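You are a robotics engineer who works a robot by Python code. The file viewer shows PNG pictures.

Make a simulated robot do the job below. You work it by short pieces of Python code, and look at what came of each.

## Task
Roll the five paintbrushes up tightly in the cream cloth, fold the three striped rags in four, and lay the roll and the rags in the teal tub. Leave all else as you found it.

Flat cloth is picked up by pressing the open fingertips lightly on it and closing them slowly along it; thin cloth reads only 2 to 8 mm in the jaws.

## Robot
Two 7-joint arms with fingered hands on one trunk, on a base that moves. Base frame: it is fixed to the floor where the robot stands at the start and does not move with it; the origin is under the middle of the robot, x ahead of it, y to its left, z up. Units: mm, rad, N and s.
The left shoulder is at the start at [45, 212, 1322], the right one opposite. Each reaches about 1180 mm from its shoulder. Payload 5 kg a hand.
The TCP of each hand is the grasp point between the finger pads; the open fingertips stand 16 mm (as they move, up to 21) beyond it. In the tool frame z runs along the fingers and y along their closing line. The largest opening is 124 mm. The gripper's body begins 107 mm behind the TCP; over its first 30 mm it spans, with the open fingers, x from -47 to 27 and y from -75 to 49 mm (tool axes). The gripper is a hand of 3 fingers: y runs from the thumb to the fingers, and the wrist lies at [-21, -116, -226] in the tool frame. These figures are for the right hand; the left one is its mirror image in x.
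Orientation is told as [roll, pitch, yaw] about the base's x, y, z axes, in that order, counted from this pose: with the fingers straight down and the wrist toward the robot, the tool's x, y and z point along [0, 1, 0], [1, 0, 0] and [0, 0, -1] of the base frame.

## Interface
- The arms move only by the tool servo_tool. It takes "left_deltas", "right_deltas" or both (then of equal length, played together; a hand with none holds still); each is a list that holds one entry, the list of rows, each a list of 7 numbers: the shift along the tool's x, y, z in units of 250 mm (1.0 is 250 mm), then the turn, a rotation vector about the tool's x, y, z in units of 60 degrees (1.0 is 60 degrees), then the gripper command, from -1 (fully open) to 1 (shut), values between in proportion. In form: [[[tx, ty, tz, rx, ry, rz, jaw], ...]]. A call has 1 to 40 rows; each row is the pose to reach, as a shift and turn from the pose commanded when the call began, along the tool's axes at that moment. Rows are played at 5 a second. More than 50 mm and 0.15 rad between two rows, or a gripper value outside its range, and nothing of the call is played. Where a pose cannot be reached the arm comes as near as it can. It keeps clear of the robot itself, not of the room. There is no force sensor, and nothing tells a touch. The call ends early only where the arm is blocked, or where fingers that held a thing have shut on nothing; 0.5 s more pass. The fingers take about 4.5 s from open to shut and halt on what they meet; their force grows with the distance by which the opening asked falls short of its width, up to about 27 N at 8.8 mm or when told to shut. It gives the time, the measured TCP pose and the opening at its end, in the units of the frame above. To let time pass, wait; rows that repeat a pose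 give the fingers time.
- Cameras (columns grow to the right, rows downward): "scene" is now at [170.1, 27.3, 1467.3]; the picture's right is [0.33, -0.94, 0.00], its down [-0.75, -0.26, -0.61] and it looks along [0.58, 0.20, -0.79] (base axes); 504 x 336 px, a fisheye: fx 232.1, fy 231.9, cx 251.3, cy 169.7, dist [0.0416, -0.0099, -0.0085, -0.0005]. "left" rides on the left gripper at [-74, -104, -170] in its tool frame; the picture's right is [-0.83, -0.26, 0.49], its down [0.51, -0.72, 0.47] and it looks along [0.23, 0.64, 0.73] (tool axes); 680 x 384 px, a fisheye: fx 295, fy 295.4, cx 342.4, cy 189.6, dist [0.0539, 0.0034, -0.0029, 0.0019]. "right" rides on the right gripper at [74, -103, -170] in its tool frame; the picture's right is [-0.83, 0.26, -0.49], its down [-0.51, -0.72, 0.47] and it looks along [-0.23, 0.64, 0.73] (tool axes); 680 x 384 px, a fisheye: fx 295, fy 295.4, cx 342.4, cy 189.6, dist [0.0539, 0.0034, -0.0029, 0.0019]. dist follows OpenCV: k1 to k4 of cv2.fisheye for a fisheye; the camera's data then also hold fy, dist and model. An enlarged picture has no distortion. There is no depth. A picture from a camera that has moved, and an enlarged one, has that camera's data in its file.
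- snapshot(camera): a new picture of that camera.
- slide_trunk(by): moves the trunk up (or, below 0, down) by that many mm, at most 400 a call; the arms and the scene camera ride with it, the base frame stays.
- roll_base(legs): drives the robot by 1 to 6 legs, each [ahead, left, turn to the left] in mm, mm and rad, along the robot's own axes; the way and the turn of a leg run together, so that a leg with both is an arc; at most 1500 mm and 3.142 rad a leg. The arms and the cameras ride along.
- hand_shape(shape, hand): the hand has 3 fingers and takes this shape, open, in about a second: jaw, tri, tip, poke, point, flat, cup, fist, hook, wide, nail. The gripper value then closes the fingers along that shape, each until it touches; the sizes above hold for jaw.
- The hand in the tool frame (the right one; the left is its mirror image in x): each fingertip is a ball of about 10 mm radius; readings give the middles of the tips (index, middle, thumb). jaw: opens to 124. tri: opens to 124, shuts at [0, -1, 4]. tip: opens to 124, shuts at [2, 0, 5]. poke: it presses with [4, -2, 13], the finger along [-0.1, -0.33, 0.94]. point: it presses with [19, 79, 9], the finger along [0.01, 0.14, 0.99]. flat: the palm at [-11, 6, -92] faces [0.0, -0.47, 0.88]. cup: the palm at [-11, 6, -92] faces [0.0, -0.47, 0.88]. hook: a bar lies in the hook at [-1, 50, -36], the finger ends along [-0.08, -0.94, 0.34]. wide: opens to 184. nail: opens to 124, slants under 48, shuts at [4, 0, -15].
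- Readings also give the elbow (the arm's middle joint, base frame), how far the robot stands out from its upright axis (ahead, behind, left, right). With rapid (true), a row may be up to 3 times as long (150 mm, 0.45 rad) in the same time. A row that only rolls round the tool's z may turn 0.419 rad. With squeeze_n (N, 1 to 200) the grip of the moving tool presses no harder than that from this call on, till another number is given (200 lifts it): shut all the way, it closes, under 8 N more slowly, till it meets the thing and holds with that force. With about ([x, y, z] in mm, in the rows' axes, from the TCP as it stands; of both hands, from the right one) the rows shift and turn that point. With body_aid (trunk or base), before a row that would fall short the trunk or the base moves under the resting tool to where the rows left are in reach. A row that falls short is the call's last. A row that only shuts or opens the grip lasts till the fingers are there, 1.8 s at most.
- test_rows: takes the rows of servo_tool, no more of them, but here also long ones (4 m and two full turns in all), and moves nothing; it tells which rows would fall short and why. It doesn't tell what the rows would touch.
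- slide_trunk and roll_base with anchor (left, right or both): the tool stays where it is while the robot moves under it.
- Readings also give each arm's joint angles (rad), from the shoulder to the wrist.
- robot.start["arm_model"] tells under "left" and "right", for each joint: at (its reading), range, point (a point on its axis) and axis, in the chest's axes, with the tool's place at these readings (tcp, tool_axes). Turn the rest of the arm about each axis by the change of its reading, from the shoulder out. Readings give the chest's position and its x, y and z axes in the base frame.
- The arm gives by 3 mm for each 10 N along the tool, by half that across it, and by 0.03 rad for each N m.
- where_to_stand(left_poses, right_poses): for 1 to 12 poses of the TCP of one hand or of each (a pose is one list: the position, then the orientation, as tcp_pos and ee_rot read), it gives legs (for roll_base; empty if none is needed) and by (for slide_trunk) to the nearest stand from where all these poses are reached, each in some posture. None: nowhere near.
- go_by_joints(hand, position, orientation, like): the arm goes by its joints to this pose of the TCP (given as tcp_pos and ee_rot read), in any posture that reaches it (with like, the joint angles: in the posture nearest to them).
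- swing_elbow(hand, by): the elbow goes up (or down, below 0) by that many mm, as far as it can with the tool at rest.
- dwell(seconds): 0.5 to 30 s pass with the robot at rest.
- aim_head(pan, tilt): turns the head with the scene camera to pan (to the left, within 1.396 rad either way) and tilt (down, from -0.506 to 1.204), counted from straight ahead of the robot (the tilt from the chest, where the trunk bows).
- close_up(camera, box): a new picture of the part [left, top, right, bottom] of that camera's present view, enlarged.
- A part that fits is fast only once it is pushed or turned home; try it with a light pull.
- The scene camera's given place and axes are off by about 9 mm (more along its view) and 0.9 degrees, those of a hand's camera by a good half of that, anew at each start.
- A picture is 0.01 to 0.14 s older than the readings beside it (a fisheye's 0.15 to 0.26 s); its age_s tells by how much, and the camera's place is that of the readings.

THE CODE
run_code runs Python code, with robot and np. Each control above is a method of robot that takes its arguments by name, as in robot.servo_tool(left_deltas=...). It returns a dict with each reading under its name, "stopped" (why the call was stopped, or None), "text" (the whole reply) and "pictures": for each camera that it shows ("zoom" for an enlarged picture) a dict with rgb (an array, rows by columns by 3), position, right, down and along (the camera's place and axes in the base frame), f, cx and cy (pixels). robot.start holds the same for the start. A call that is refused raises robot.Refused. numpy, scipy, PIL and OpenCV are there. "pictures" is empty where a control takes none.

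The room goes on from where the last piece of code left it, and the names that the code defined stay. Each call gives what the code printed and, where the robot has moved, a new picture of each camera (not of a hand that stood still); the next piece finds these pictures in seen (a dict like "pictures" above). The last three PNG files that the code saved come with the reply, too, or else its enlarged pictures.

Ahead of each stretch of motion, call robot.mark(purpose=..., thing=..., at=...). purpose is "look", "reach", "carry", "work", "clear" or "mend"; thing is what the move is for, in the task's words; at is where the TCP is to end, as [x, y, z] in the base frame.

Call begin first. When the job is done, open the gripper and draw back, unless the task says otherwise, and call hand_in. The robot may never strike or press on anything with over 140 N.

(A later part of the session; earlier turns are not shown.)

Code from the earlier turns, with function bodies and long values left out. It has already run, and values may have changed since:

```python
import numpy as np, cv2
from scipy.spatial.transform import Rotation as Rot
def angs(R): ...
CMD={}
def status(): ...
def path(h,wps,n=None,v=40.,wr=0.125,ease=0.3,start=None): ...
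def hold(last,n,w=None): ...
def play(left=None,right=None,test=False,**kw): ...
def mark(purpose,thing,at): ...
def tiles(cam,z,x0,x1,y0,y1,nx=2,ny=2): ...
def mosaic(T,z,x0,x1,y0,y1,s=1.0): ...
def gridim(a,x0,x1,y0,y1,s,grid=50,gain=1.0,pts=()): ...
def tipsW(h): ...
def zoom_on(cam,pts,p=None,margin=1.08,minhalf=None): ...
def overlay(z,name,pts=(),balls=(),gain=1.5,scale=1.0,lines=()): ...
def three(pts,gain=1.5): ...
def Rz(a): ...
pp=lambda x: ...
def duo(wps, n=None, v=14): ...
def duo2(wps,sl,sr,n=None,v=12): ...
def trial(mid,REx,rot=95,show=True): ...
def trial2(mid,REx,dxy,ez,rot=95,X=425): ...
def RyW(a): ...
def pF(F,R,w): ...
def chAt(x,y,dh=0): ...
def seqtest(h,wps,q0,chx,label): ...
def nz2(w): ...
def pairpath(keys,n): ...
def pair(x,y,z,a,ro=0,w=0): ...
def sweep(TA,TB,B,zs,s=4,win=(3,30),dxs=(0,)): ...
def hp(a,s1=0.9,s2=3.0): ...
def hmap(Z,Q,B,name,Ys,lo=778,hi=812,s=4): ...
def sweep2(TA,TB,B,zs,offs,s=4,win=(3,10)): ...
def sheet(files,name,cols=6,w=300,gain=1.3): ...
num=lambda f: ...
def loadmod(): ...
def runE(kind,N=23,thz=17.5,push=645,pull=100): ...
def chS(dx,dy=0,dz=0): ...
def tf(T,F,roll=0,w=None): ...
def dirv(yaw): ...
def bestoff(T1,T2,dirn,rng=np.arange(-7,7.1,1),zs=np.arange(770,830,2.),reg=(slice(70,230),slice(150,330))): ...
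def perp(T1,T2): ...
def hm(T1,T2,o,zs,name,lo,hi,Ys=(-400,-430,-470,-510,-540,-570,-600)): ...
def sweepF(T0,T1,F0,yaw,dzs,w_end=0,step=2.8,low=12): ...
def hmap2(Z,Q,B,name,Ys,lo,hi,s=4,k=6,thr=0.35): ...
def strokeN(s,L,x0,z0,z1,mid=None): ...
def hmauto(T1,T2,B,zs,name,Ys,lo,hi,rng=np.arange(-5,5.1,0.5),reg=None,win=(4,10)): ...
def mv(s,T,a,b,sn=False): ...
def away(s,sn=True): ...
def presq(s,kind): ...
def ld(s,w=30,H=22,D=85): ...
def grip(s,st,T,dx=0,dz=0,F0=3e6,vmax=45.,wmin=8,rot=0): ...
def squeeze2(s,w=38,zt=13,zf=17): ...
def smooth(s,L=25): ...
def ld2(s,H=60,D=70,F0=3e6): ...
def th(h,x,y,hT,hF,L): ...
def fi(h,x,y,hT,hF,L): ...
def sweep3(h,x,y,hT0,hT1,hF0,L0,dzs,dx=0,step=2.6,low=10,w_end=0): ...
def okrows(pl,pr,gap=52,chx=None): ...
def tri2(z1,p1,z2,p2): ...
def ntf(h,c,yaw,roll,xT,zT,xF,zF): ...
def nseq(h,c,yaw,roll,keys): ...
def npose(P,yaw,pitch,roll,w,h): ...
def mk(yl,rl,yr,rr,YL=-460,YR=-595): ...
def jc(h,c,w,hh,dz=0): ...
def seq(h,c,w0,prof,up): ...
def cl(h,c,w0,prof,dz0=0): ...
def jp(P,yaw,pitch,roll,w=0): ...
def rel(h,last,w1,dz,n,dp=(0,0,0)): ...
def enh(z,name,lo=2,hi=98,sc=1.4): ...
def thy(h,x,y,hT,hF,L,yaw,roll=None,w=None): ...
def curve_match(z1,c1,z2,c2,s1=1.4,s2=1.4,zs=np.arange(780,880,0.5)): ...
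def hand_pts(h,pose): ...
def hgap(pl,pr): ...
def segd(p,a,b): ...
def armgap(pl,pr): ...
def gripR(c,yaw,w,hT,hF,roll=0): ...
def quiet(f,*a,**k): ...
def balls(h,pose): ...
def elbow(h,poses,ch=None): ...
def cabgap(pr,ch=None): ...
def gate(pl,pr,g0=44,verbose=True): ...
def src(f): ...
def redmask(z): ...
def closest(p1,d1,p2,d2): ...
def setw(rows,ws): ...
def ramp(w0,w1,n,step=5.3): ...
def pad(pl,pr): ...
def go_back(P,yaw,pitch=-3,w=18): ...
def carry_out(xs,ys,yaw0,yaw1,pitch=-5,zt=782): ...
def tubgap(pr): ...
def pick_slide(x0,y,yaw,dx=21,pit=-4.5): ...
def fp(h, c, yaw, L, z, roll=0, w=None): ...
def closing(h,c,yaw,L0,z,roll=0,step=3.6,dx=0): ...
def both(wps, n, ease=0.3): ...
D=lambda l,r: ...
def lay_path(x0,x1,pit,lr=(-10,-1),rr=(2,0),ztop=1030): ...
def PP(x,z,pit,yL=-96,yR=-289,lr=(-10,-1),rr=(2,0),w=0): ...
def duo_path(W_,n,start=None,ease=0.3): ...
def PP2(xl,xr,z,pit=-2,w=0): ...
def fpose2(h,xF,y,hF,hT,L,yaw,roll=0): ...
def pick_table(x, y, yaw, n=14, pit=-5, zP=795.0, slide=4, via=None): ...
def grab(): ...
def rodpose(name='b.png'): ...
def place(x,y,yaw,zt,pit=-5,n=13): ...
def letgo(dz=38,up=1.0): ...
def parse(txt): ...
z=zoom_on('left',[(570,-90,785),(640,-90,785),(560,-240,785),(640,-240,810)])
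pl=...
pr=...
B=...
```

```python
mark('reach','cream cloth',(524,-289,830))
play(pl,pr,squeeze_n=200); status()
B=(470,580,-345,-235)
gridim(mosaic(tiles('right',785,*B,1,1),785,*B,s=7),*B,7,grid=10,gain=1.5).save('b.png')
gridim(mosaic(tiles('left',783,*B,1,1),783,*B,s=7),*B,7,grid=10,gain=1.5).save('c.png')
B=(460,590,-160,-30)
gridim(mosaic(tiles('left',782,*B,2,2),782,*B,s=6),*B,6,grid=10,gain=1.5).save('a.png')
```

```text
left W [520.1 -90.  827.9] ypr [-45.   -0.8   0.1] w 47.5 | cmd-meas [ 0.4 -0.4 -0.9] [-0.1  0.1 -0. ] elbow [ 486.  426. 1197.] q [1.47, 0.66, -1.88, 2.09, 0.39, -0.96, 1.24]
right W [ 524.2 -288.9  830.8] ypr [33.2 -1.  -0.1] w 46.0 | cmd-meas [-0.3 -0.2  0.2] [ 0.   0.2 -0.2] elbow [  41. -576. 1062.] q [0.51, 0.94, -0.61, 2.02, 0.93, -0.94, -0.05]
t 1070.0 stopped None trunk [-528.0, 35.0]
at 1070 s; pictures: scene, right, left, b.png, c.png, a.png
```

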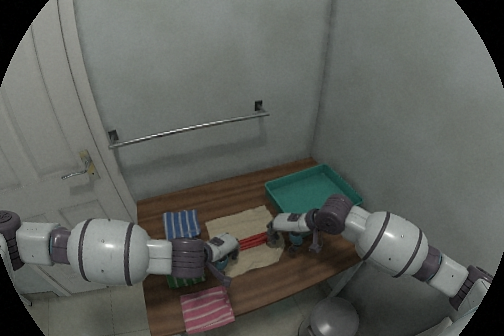

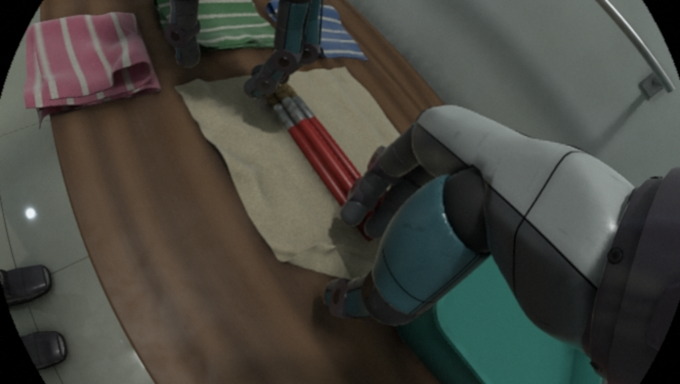

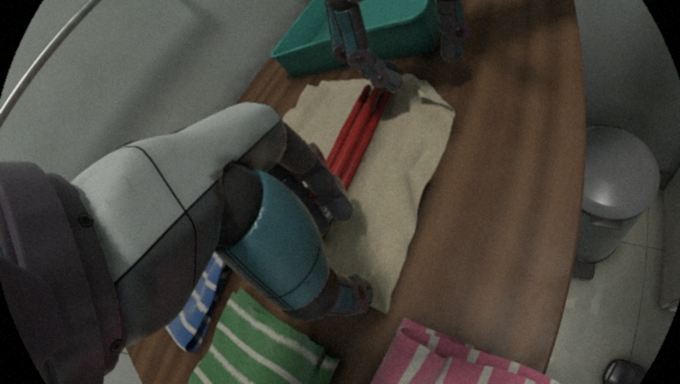

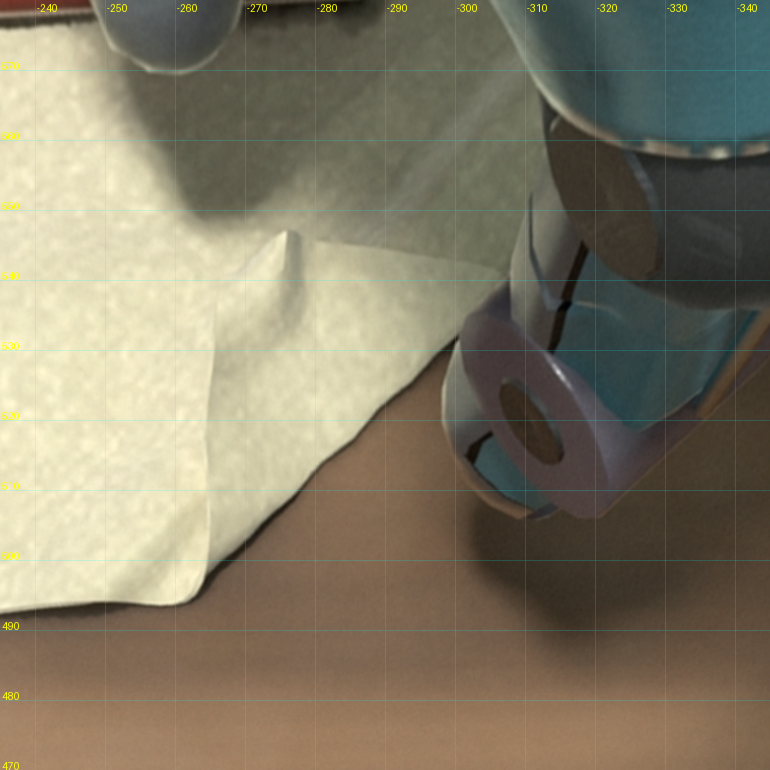

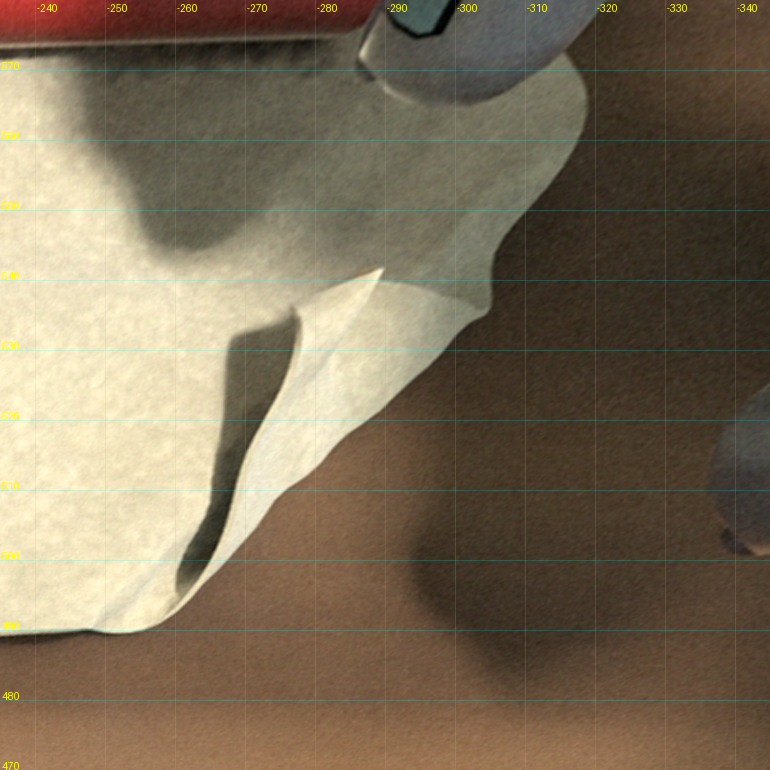

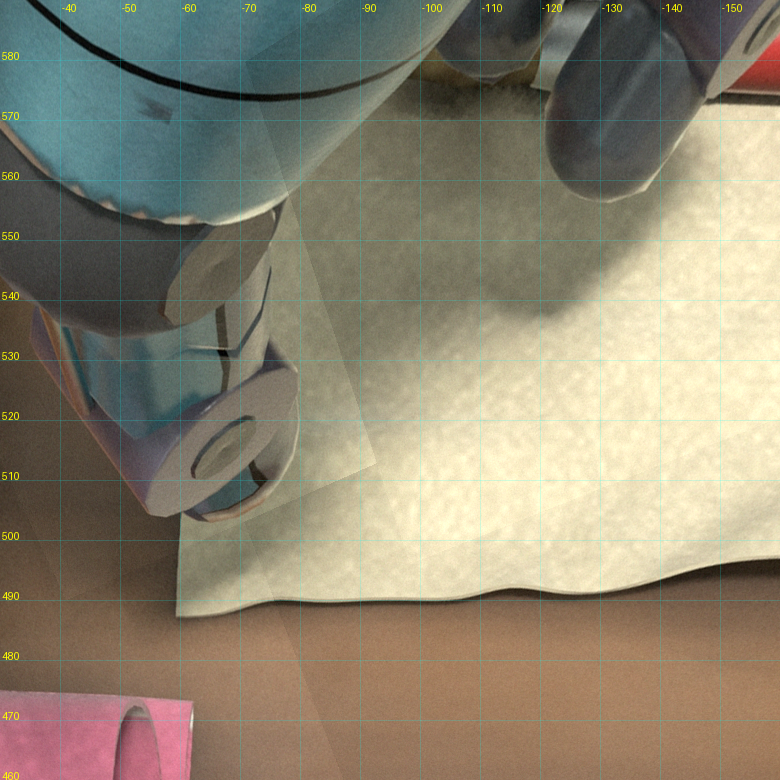

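```python
yawR=35; dR=dirv(yawR)[:2]; f0=np.array([519.3,-286.8])
def earpose(nT,nF,zT,zF,w=None): return tuple(tf(np.r_[f0+dR*nT,zT],np.r_[f0+dR*nF,zF],w=w))
pr=[earpose(-23,39,z-1.5,z) for z in (821,812)]+[earpose(-20,38,z-2,z) for z in (804,798.5,796)]
for k in range(1,11):
    f=k/10; pr.append(earpose(-20+13.8*f,38-23.8*f,793.6,795.6))
pr+=hold(pr[-1],2,0)
cL=(520,-91.5)
pl=[fp('left',cL,-45,66,z) for z in (816,806,797,791.5,789.6)]+closing('left',cL,-45,66,789.6,dx=23)
pl,pr=pad(pl,pr)
print(len(pl),len(pr),np.round(angs(pr[-1][1]),1))
gate(pl,pr)
mark('reach','cream cloth',tuple(pr[-1][0]))
play(pl,pr); status(); print(tipsW('left')); print(tipsW('right'))
z=zoom_on('right',[(490,-250,780),(490,-320,780),(560,-250,780),(560,-320,815)]); overlay(z,'b.png',gain=1.6,scale=1.2)
z=zoom_on('left',[(490,-60,780),(490,-150,780),(570,-60,780),(570,-150,815)]); overlay(z,'a.png',gain=1.6,scale=1.2)
z=zoom_on('left',[(490,-250,780),(490,-320,780),(560,-250,780),(560,-320,815)]); overlay(z,'c.png',gain=1.6,scale=1.2)
```

```text
20 20 [35.  -5.6  0. ]
left err 0.1 margin [1.51, 1.02, 0.67, 0.43, 2.48, 1.05, 1.75] elbowY 407.0 wristY -6.0 max dw 3.5
right err 0.1 margin [1.6, 1.31, 1.93, 0.51, 1.91, 1.08, 2.86] elbowY -572.0 wristY -381.0 max dw 4.0
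camgap 211 | hgap 73 arm 276 cab 204 -> True
left W [ 535.8 -107.3  796.1] ypr [-45.   -1.3   0.3] w 5.5 | cmd-meas [ 0.4 -0.4 -2.2] [-0.4 -0.   0. ] elbow [ 489.  405. 1177.] q [1.44, 0.61, -1.88, 2.0, 0.36, -0.92, 1.24]
right W [ 522.2 -283.9  798.4] ypr [34.9 -5.4  0.1] w 3.8 | cmd-meas [ 0.  -0.8  0.6] [ 0.  -0.2  0.1] elbow [  26. -571. 1053.] q [0.46, 0.93, -0.61, 1.97, 0.95, -0.8, -0.14]
t 1074.5 stopped None trunk [-528.0, 35.0]
[[ 536.4 -122.3  791.4]
 [ 552.9 -103.2  793. ]
 [ 532.4 -103.6  794.8]]
[[ 527.8 -270.8  794.7]
 [ 534.9 -292.6  797.6]
 [ 518.6 -284.8  798.4]]
at 1075 s; pictures: scene, right, left, b.png, a.png, c.png
```

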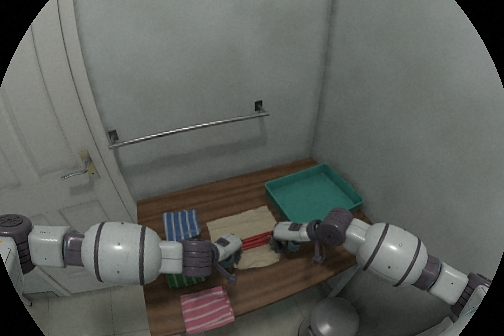

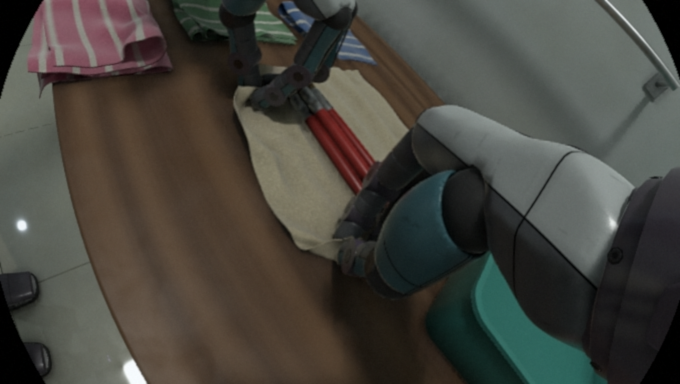

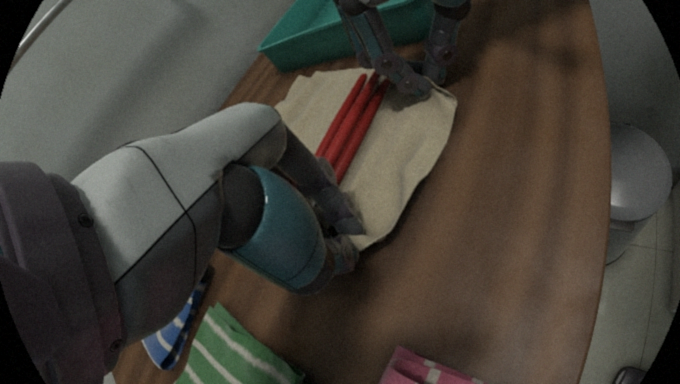

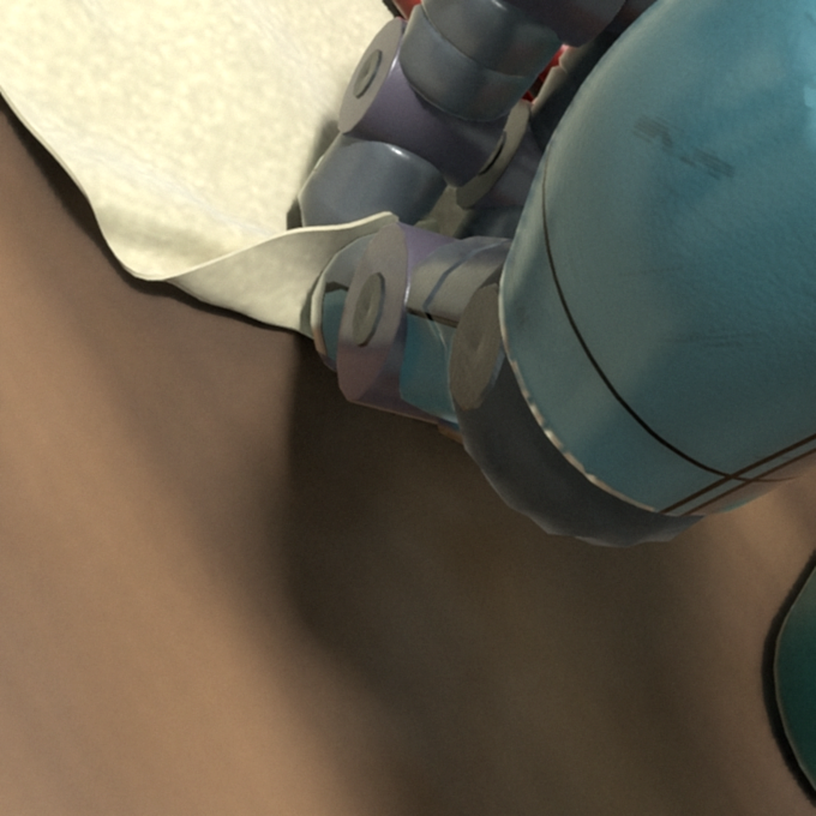

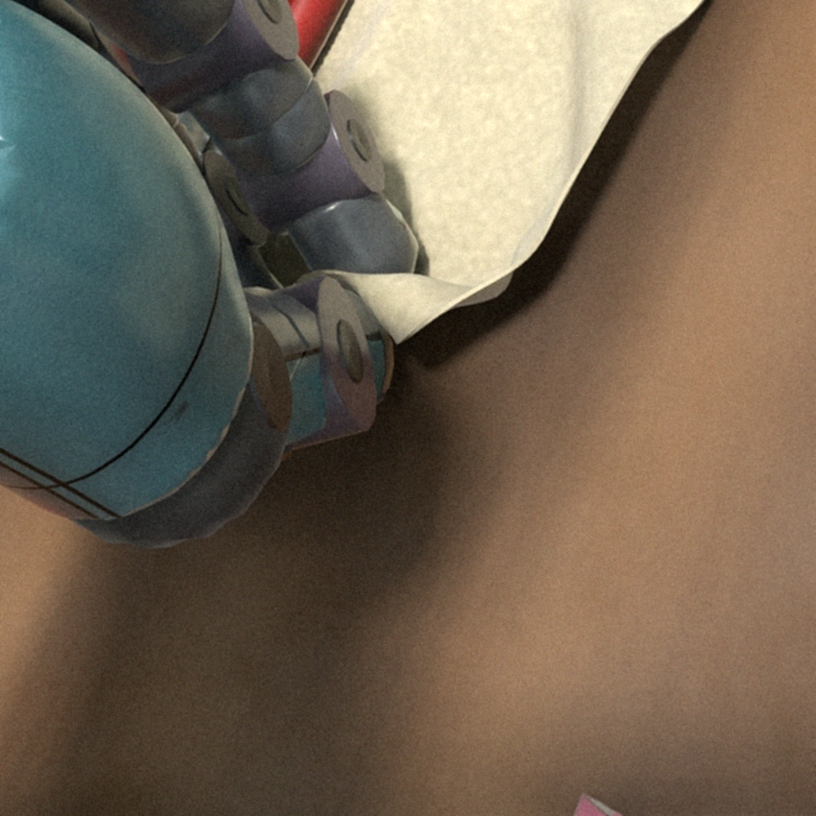

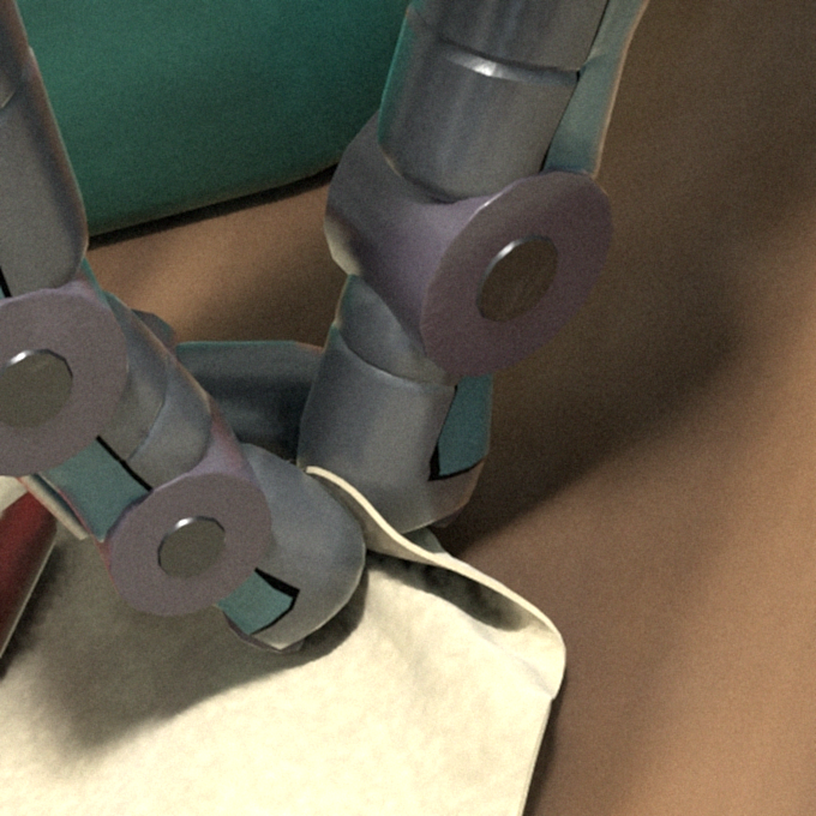

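```python
WL=[jp((540,-106.5,803),-42,0,-2),jp((551,-105.5,816),-36,2,-6),jp((567,-104.5,824),-29,5,-10),jp((582,-104,825),-23,9,-13),jp((593,-104,821.5),-20,12,-15)]
WR_=[jp((532,-287,820),29,-4,3),jp((554,-290,840),21,2,8),jp((581,-291,845),13,9,12),jp((603,-291,836),7,16,15),jp((617,-291,821),5,22,15)]
# same timing for both hands
def timed(h,wps,per):
    from scipy.interpolate import CubicSpline
    from scipy.spatial.transform import RotationSpline
    P=[CMD[h][0]]+[w[0] for w in wps]; Rs=[CMD[h][1]]+[w[1] for w in wps]; ws=[CMD[h][2]]+[w[2] for w in wps]
    t=np.r_[0,np.cumsum(per)]; cs=CubicSpline(t,np.array(P),bc_type='natural'); rs=RotationSpline(t,Rot.from_matrix(np.array(Rs)))
    return [(cs(k),rs(k).as_matrix(),float(np.interp(k,t,ws))) for k in range(1,int(t[-1])+1)]
per=[3,3,3,3,3]
pl=timed('left',WL,per); pr=timed('right',WR_,per)
if gate(pl,pr):
    mark('work','cream cloth',tuple(pr[-1][0]))
    play(pl,pr); status()
    three([(560,-60,780),(560,-320,780),(650,-60,780),(650,-320,840),(600,-60,850)])
```

```text
left err 0.1 margin [1.51, 1.02, 0.69, 0.51, 2.09, 1.05, 1.58] elbowY 408.0 wristY -7.0 max dw 0.0
right err 0.1 margin [1.61, 1.07, 1.93, 0.52, 1.9, 0.62, 2.6] elbowY -572.0 wristY -381.0 max dw 0.0
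camgap 172 | hgap 77 arm 278 cab 204 -> True
left W [ 593.9 -102.5  827.6] ypr [-19.8  11.9 -14.6] w 5.1 | cmd-meas [ 0.3 -0.7 -1.9] [-0.3  0.3 -0.1] elbow [ 491.  412. 1190.] q [1.45, 0.63, -1.74, 1.87, 0.77, -0.95, 1.43]
right W [ 618.4 -291.9  825.6] ypr [ 5.1 21.7 15. ] w 0.0 | cmd-meas [ 0.3 -0.1 -0.7] [-0.   0.3 -0.1] elbow [ 175. -505. 1026.] q [0.8, 0.67, -0.63, 1.64, 0.96, -1.39, 0.4]
t 1078.2 stopped None trunk [-528.0, 35.0]
at 1078 s; pictures: scene, right, left, a.png, b.png, c.png
```

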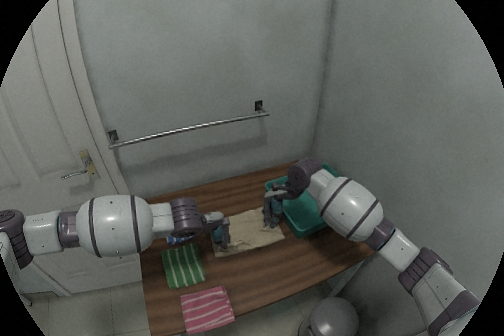

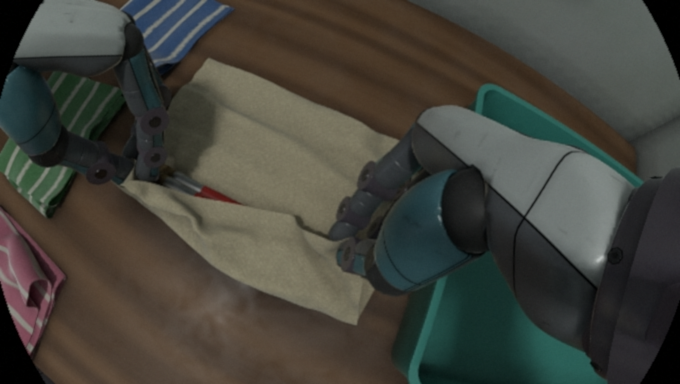

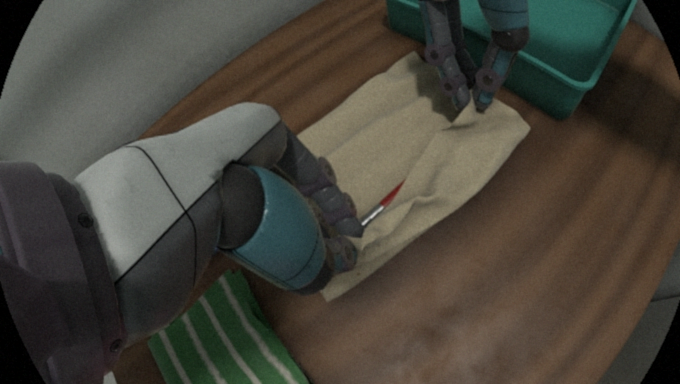

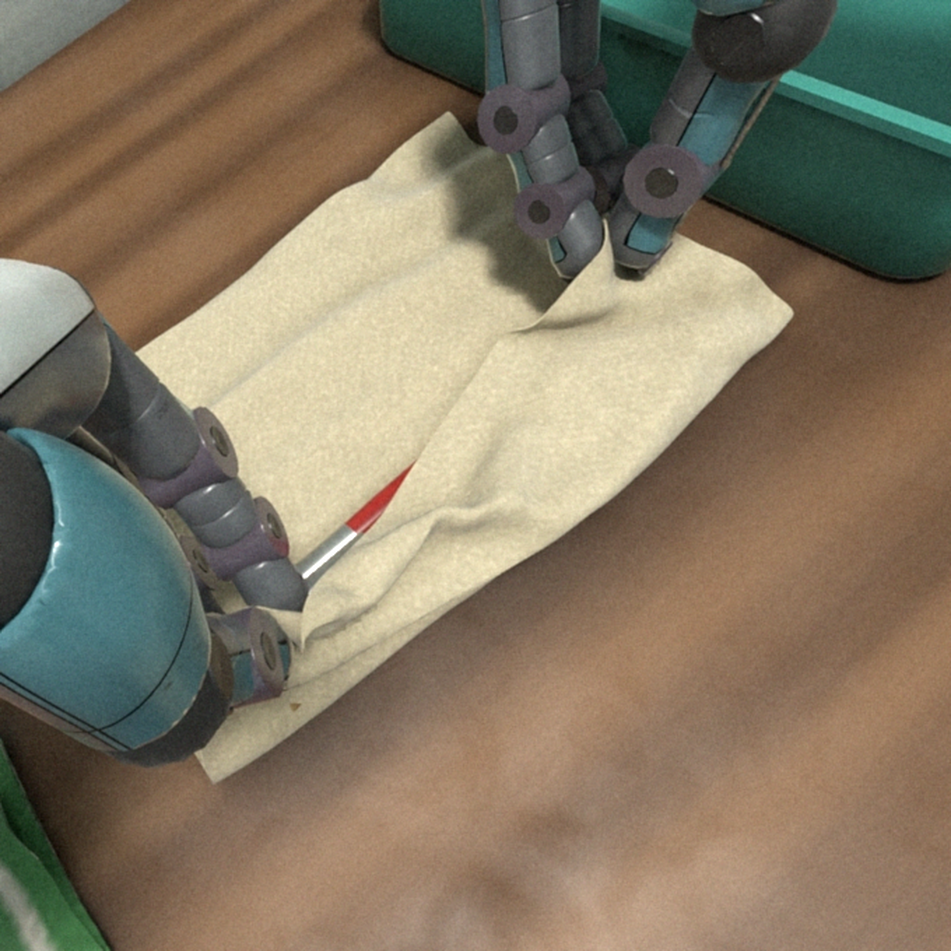

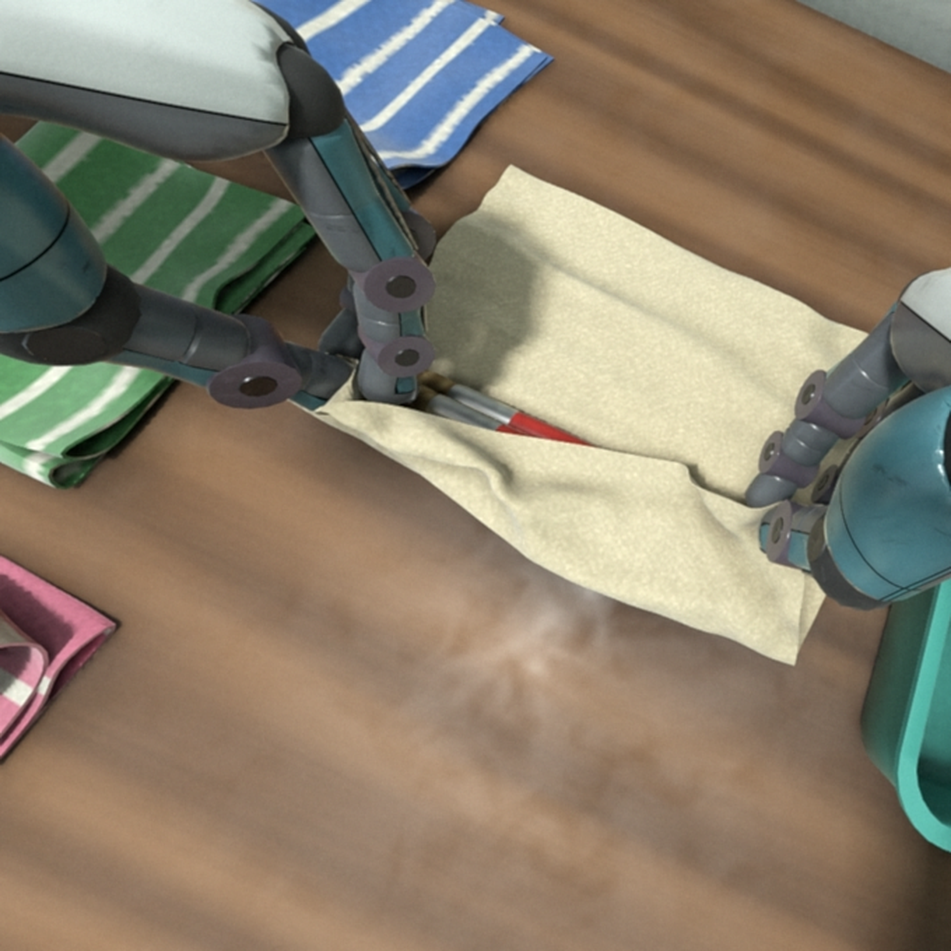

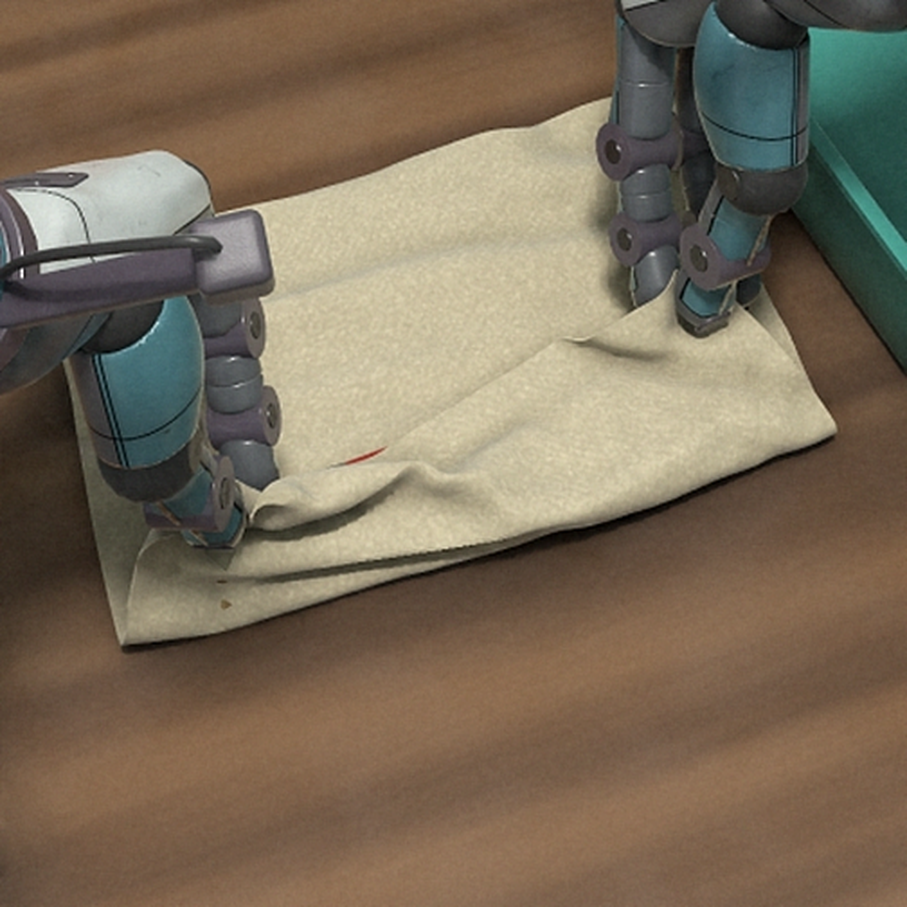

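```python
B=(530,680,-340,-40)
gridim(mosaic(tiles('left',800,*B,2,2),800,*B,s=3.6),*B,3.6,grid=10,gain=1.4).save('a.png')
gridim(mosaic(tiles('right',802,*B,2,2),802,*B,s=3.6),*B,3.6,grid=10,gain=1.4).save('b.png')
z=zoom_on('right',[(570,-60,785),(640,-60,785),(570,-150,785),(640,-150,835)]); overlay(z,'c.png',gain=1.5,scale=1.2)
print(tipsW('left'),tipsW('right'))
for c in ('left','right'): print(c,np.round(zoom_on(c,[(600,-190,800),(620,-150,800)])['position']))
```

```text
[[ 599.8 -117.3  823.8]
 [ 605.5  -92.2  818.8]
 [ 589.  -100.9  827.4]] [[ 626.3 -278.5  820.5]
 [ 621.  -306.8  818.8]
 [ 615.7 -290.3  826.9]]
left [ 524. -105. 1031.]
right [ 588. -264. 1033.]
at 1078 s; pictures: a.png, b.png, c.png
```

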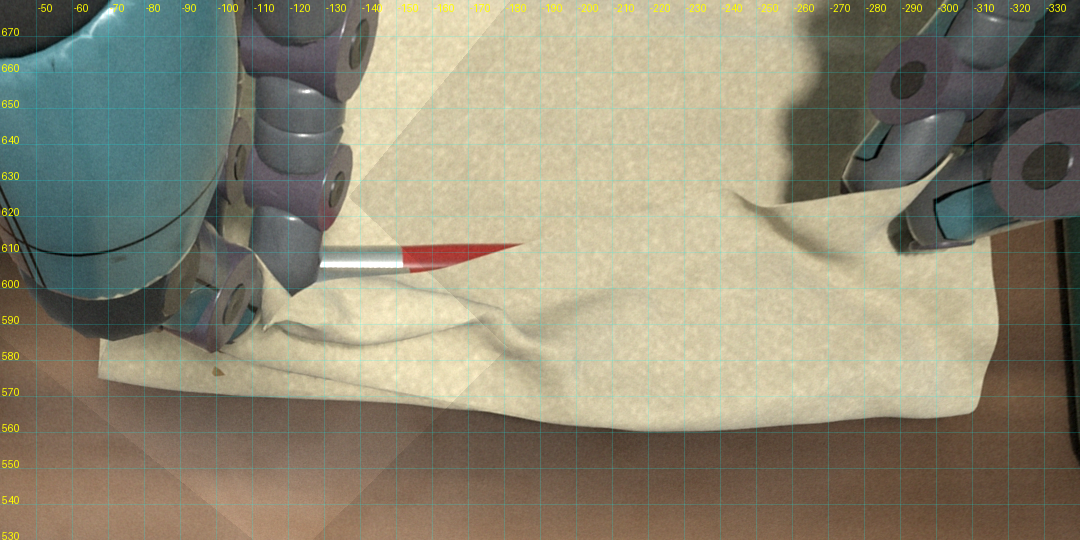

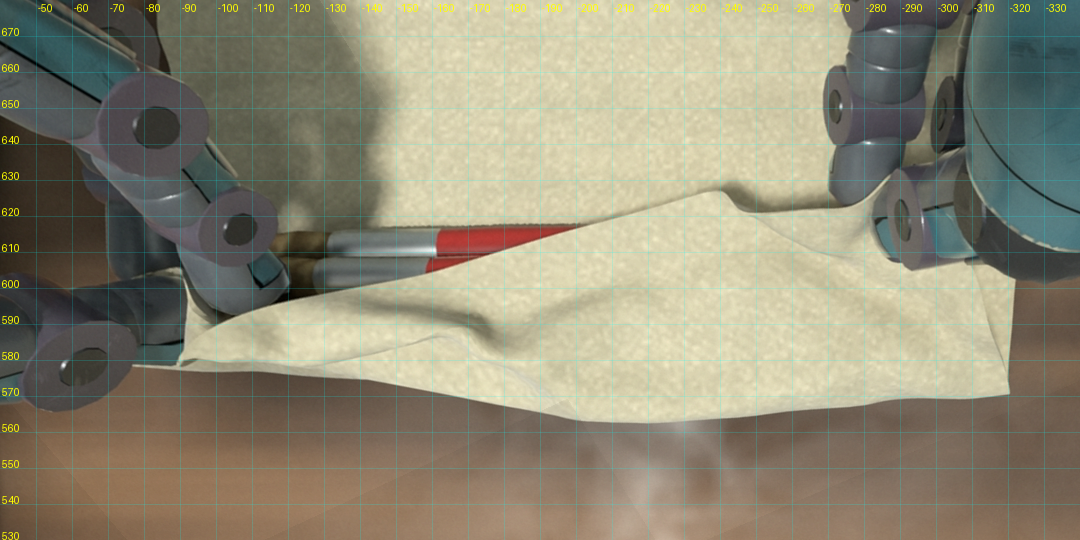

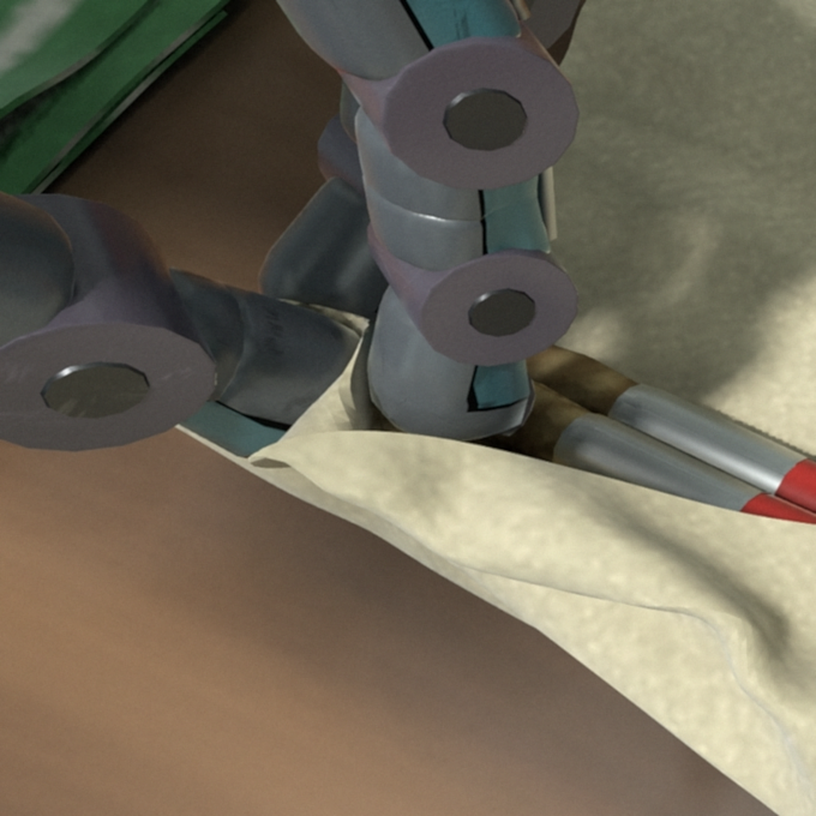

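```python
pr=timed('right',[jp((626,-292,816),4,24,14),jp((632,-293,809),3,25,12)],[2,3])
pl=timed('left',[jp((595,-104,821.5),-20,13,-15),jp((597,-104,821),-20,14,-15)],[2,3])
P0=np.array([597,-104,821.])
pl+=[jp(P0+d,-20,pt,-15,w) for d,pt,w in (((0,0,0.5),14,7),((0,0,2),14,12),((0,0,6),13,17),((0,0,14),11,22),((1,0,24),8,27),((2,0,32),5,30))]
pl,pr=pad(pl,pr)
if gate(pl,pr):
    mark('work','cream cloth',tuple(pr[-1][0]))
    play(pl,pr); status()
    three([(560,-60,780),(560,-320,780),(650,-60,780),(650,-320,840),(600,-60,850)])
```

```text
left err 0.1 margin [1.5, 1.02, 0.83, 0.56, 2.03, 1.05, 1.51] elbowY 407.0 wristY -8.0 max dw 7.0
right err 0.2 margin [1.97, 1.03, 1.89, 0.91, 1.91, 0.57, 2.59] elbowY -500.0 wristY -371.0 max dw 0.0
camgap 168 | hgap 146 arm 264 cab 277 -> True
left W [ 599.3 -102.7  858.6] ypr [-19.9   5.1 -14.8] w 28.3 | cmd-meas [ 0.5 -0.4 -1.4] [-0.2 -0.  -0.1] elbow [ 484.  429. 1195.] q [1.45, 0.67, -1.72, 1.95, 0.62, -0.97, 1.5]
right W [ 633.9 -292.9  812.5] ypr [ 3.1 25.  12. ] w 0.0 | cmd-meas [-0.  -0.9  0.4] [-0.  -0.  -0.1] elbow [ 201. -491. 1028.] q [0.85, 0.62, -0.68, 1.56, 0.92, -1.44, 0.41]
t 1080.9 stopped None trunk [-528.0, 35.0]
at 1081 s; pictures: scene, right, left, a.png, b.png, c.png
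```

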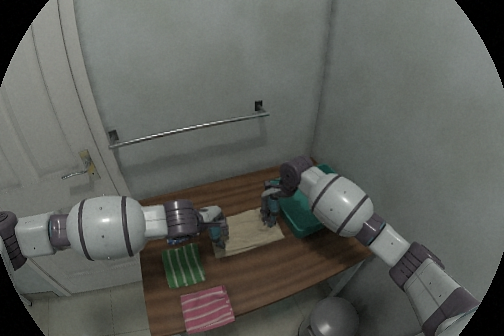

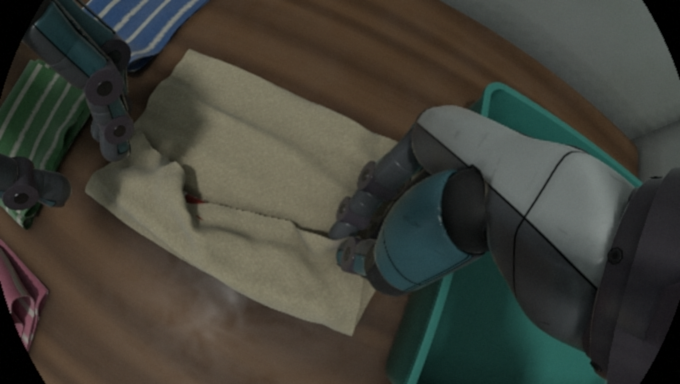

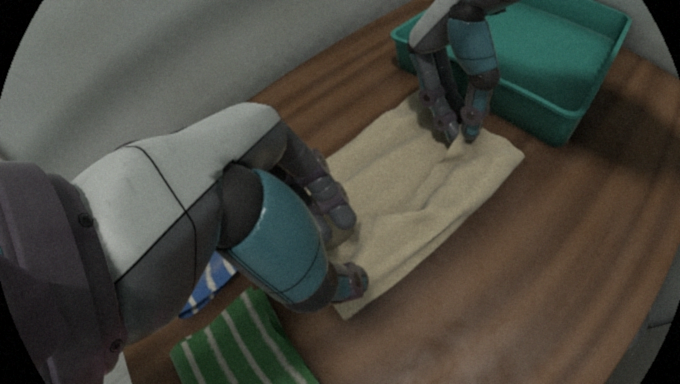

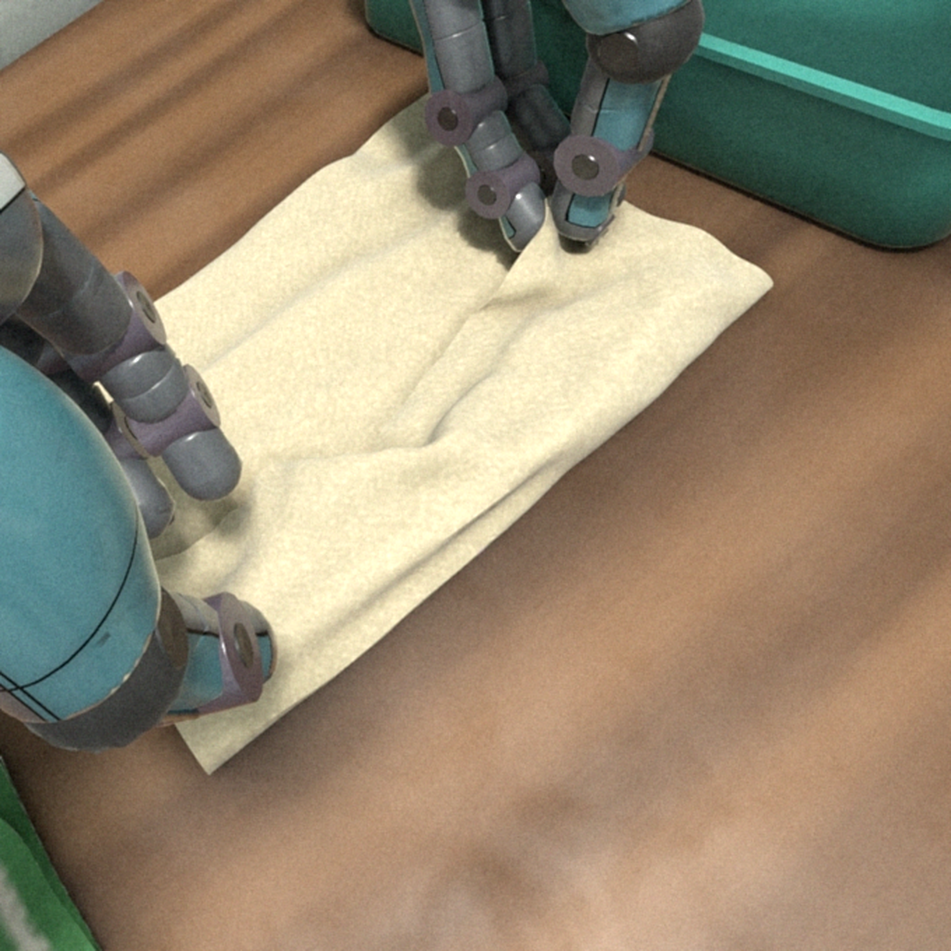

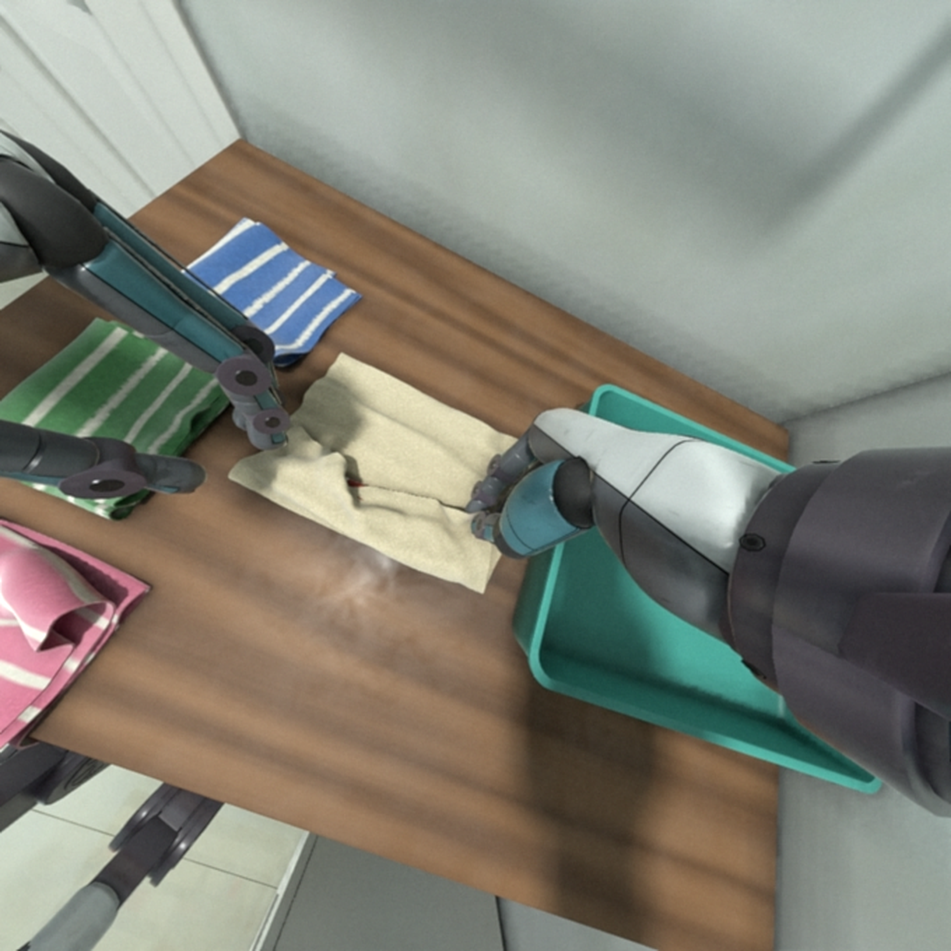

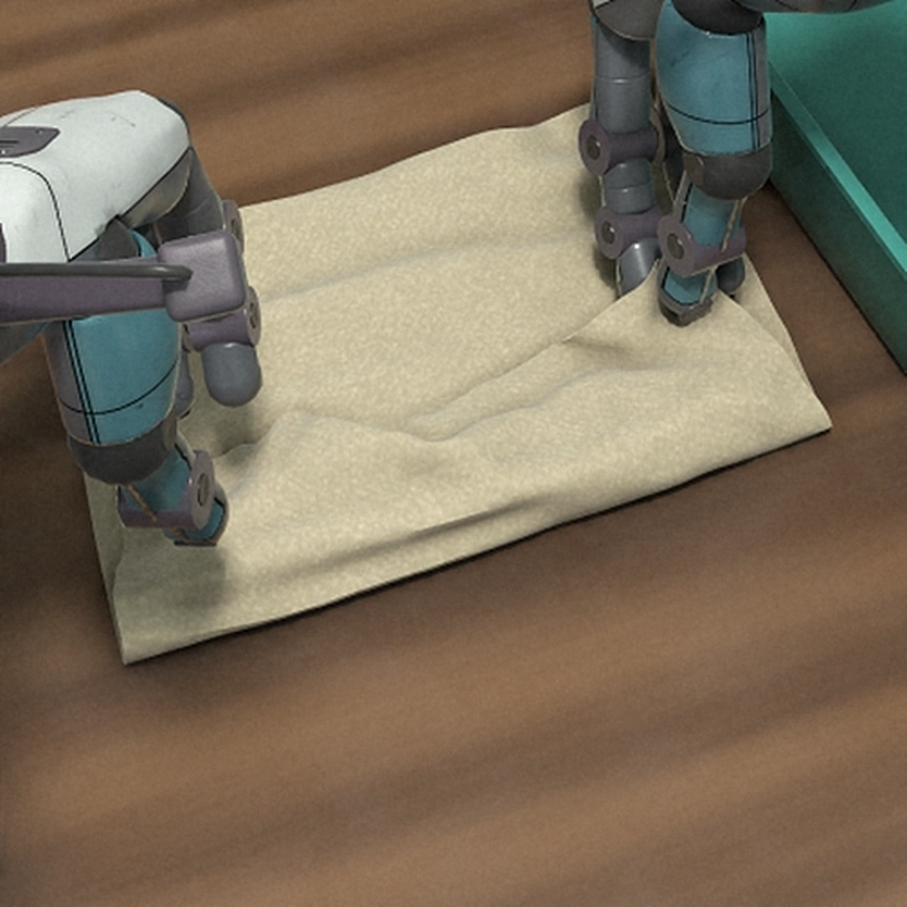

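```python
B=(530,680,-340,-40)
gridim(mosaic(tiles('left',792,*B,2,2),792,*B,s=3.6),*B,3.6,grid=10,gain=1.4).save('a.png')
gridim(mosaic(tiles('right',794,*B,2,2),794,*B,s=3.6),*B,3.6,grid=10,gain=1.4).save('b.png')
z=zoom_on('right',[(560,-60,785),(650,-60,785),(560,-180,785),(650,-180,825)]); overlay(z,'c.png',gain=1.5,scale=1.2)
print(tipsW('left'),tipsW('right'))
for c in ('left','right'): print(c,np.round(zoom_on(c,[(600,-190,800),(620,-150,800)])['position']))
```

```text
[[ 619.4 -119.8  853.7]
 [ 626.6  -98.   846.7]
 [ 575.5  -94.6  856.7]] [[ 641.7 -280.   806.3]
 [ 636.  -308.2  806.4]
 [ 631.2 -291.2  813.9]]
left [ 508.  -96. 1053.]
right [ 615. -254. 1019.]
at 1081 s; pictures: a.png, b.png, c.png
```

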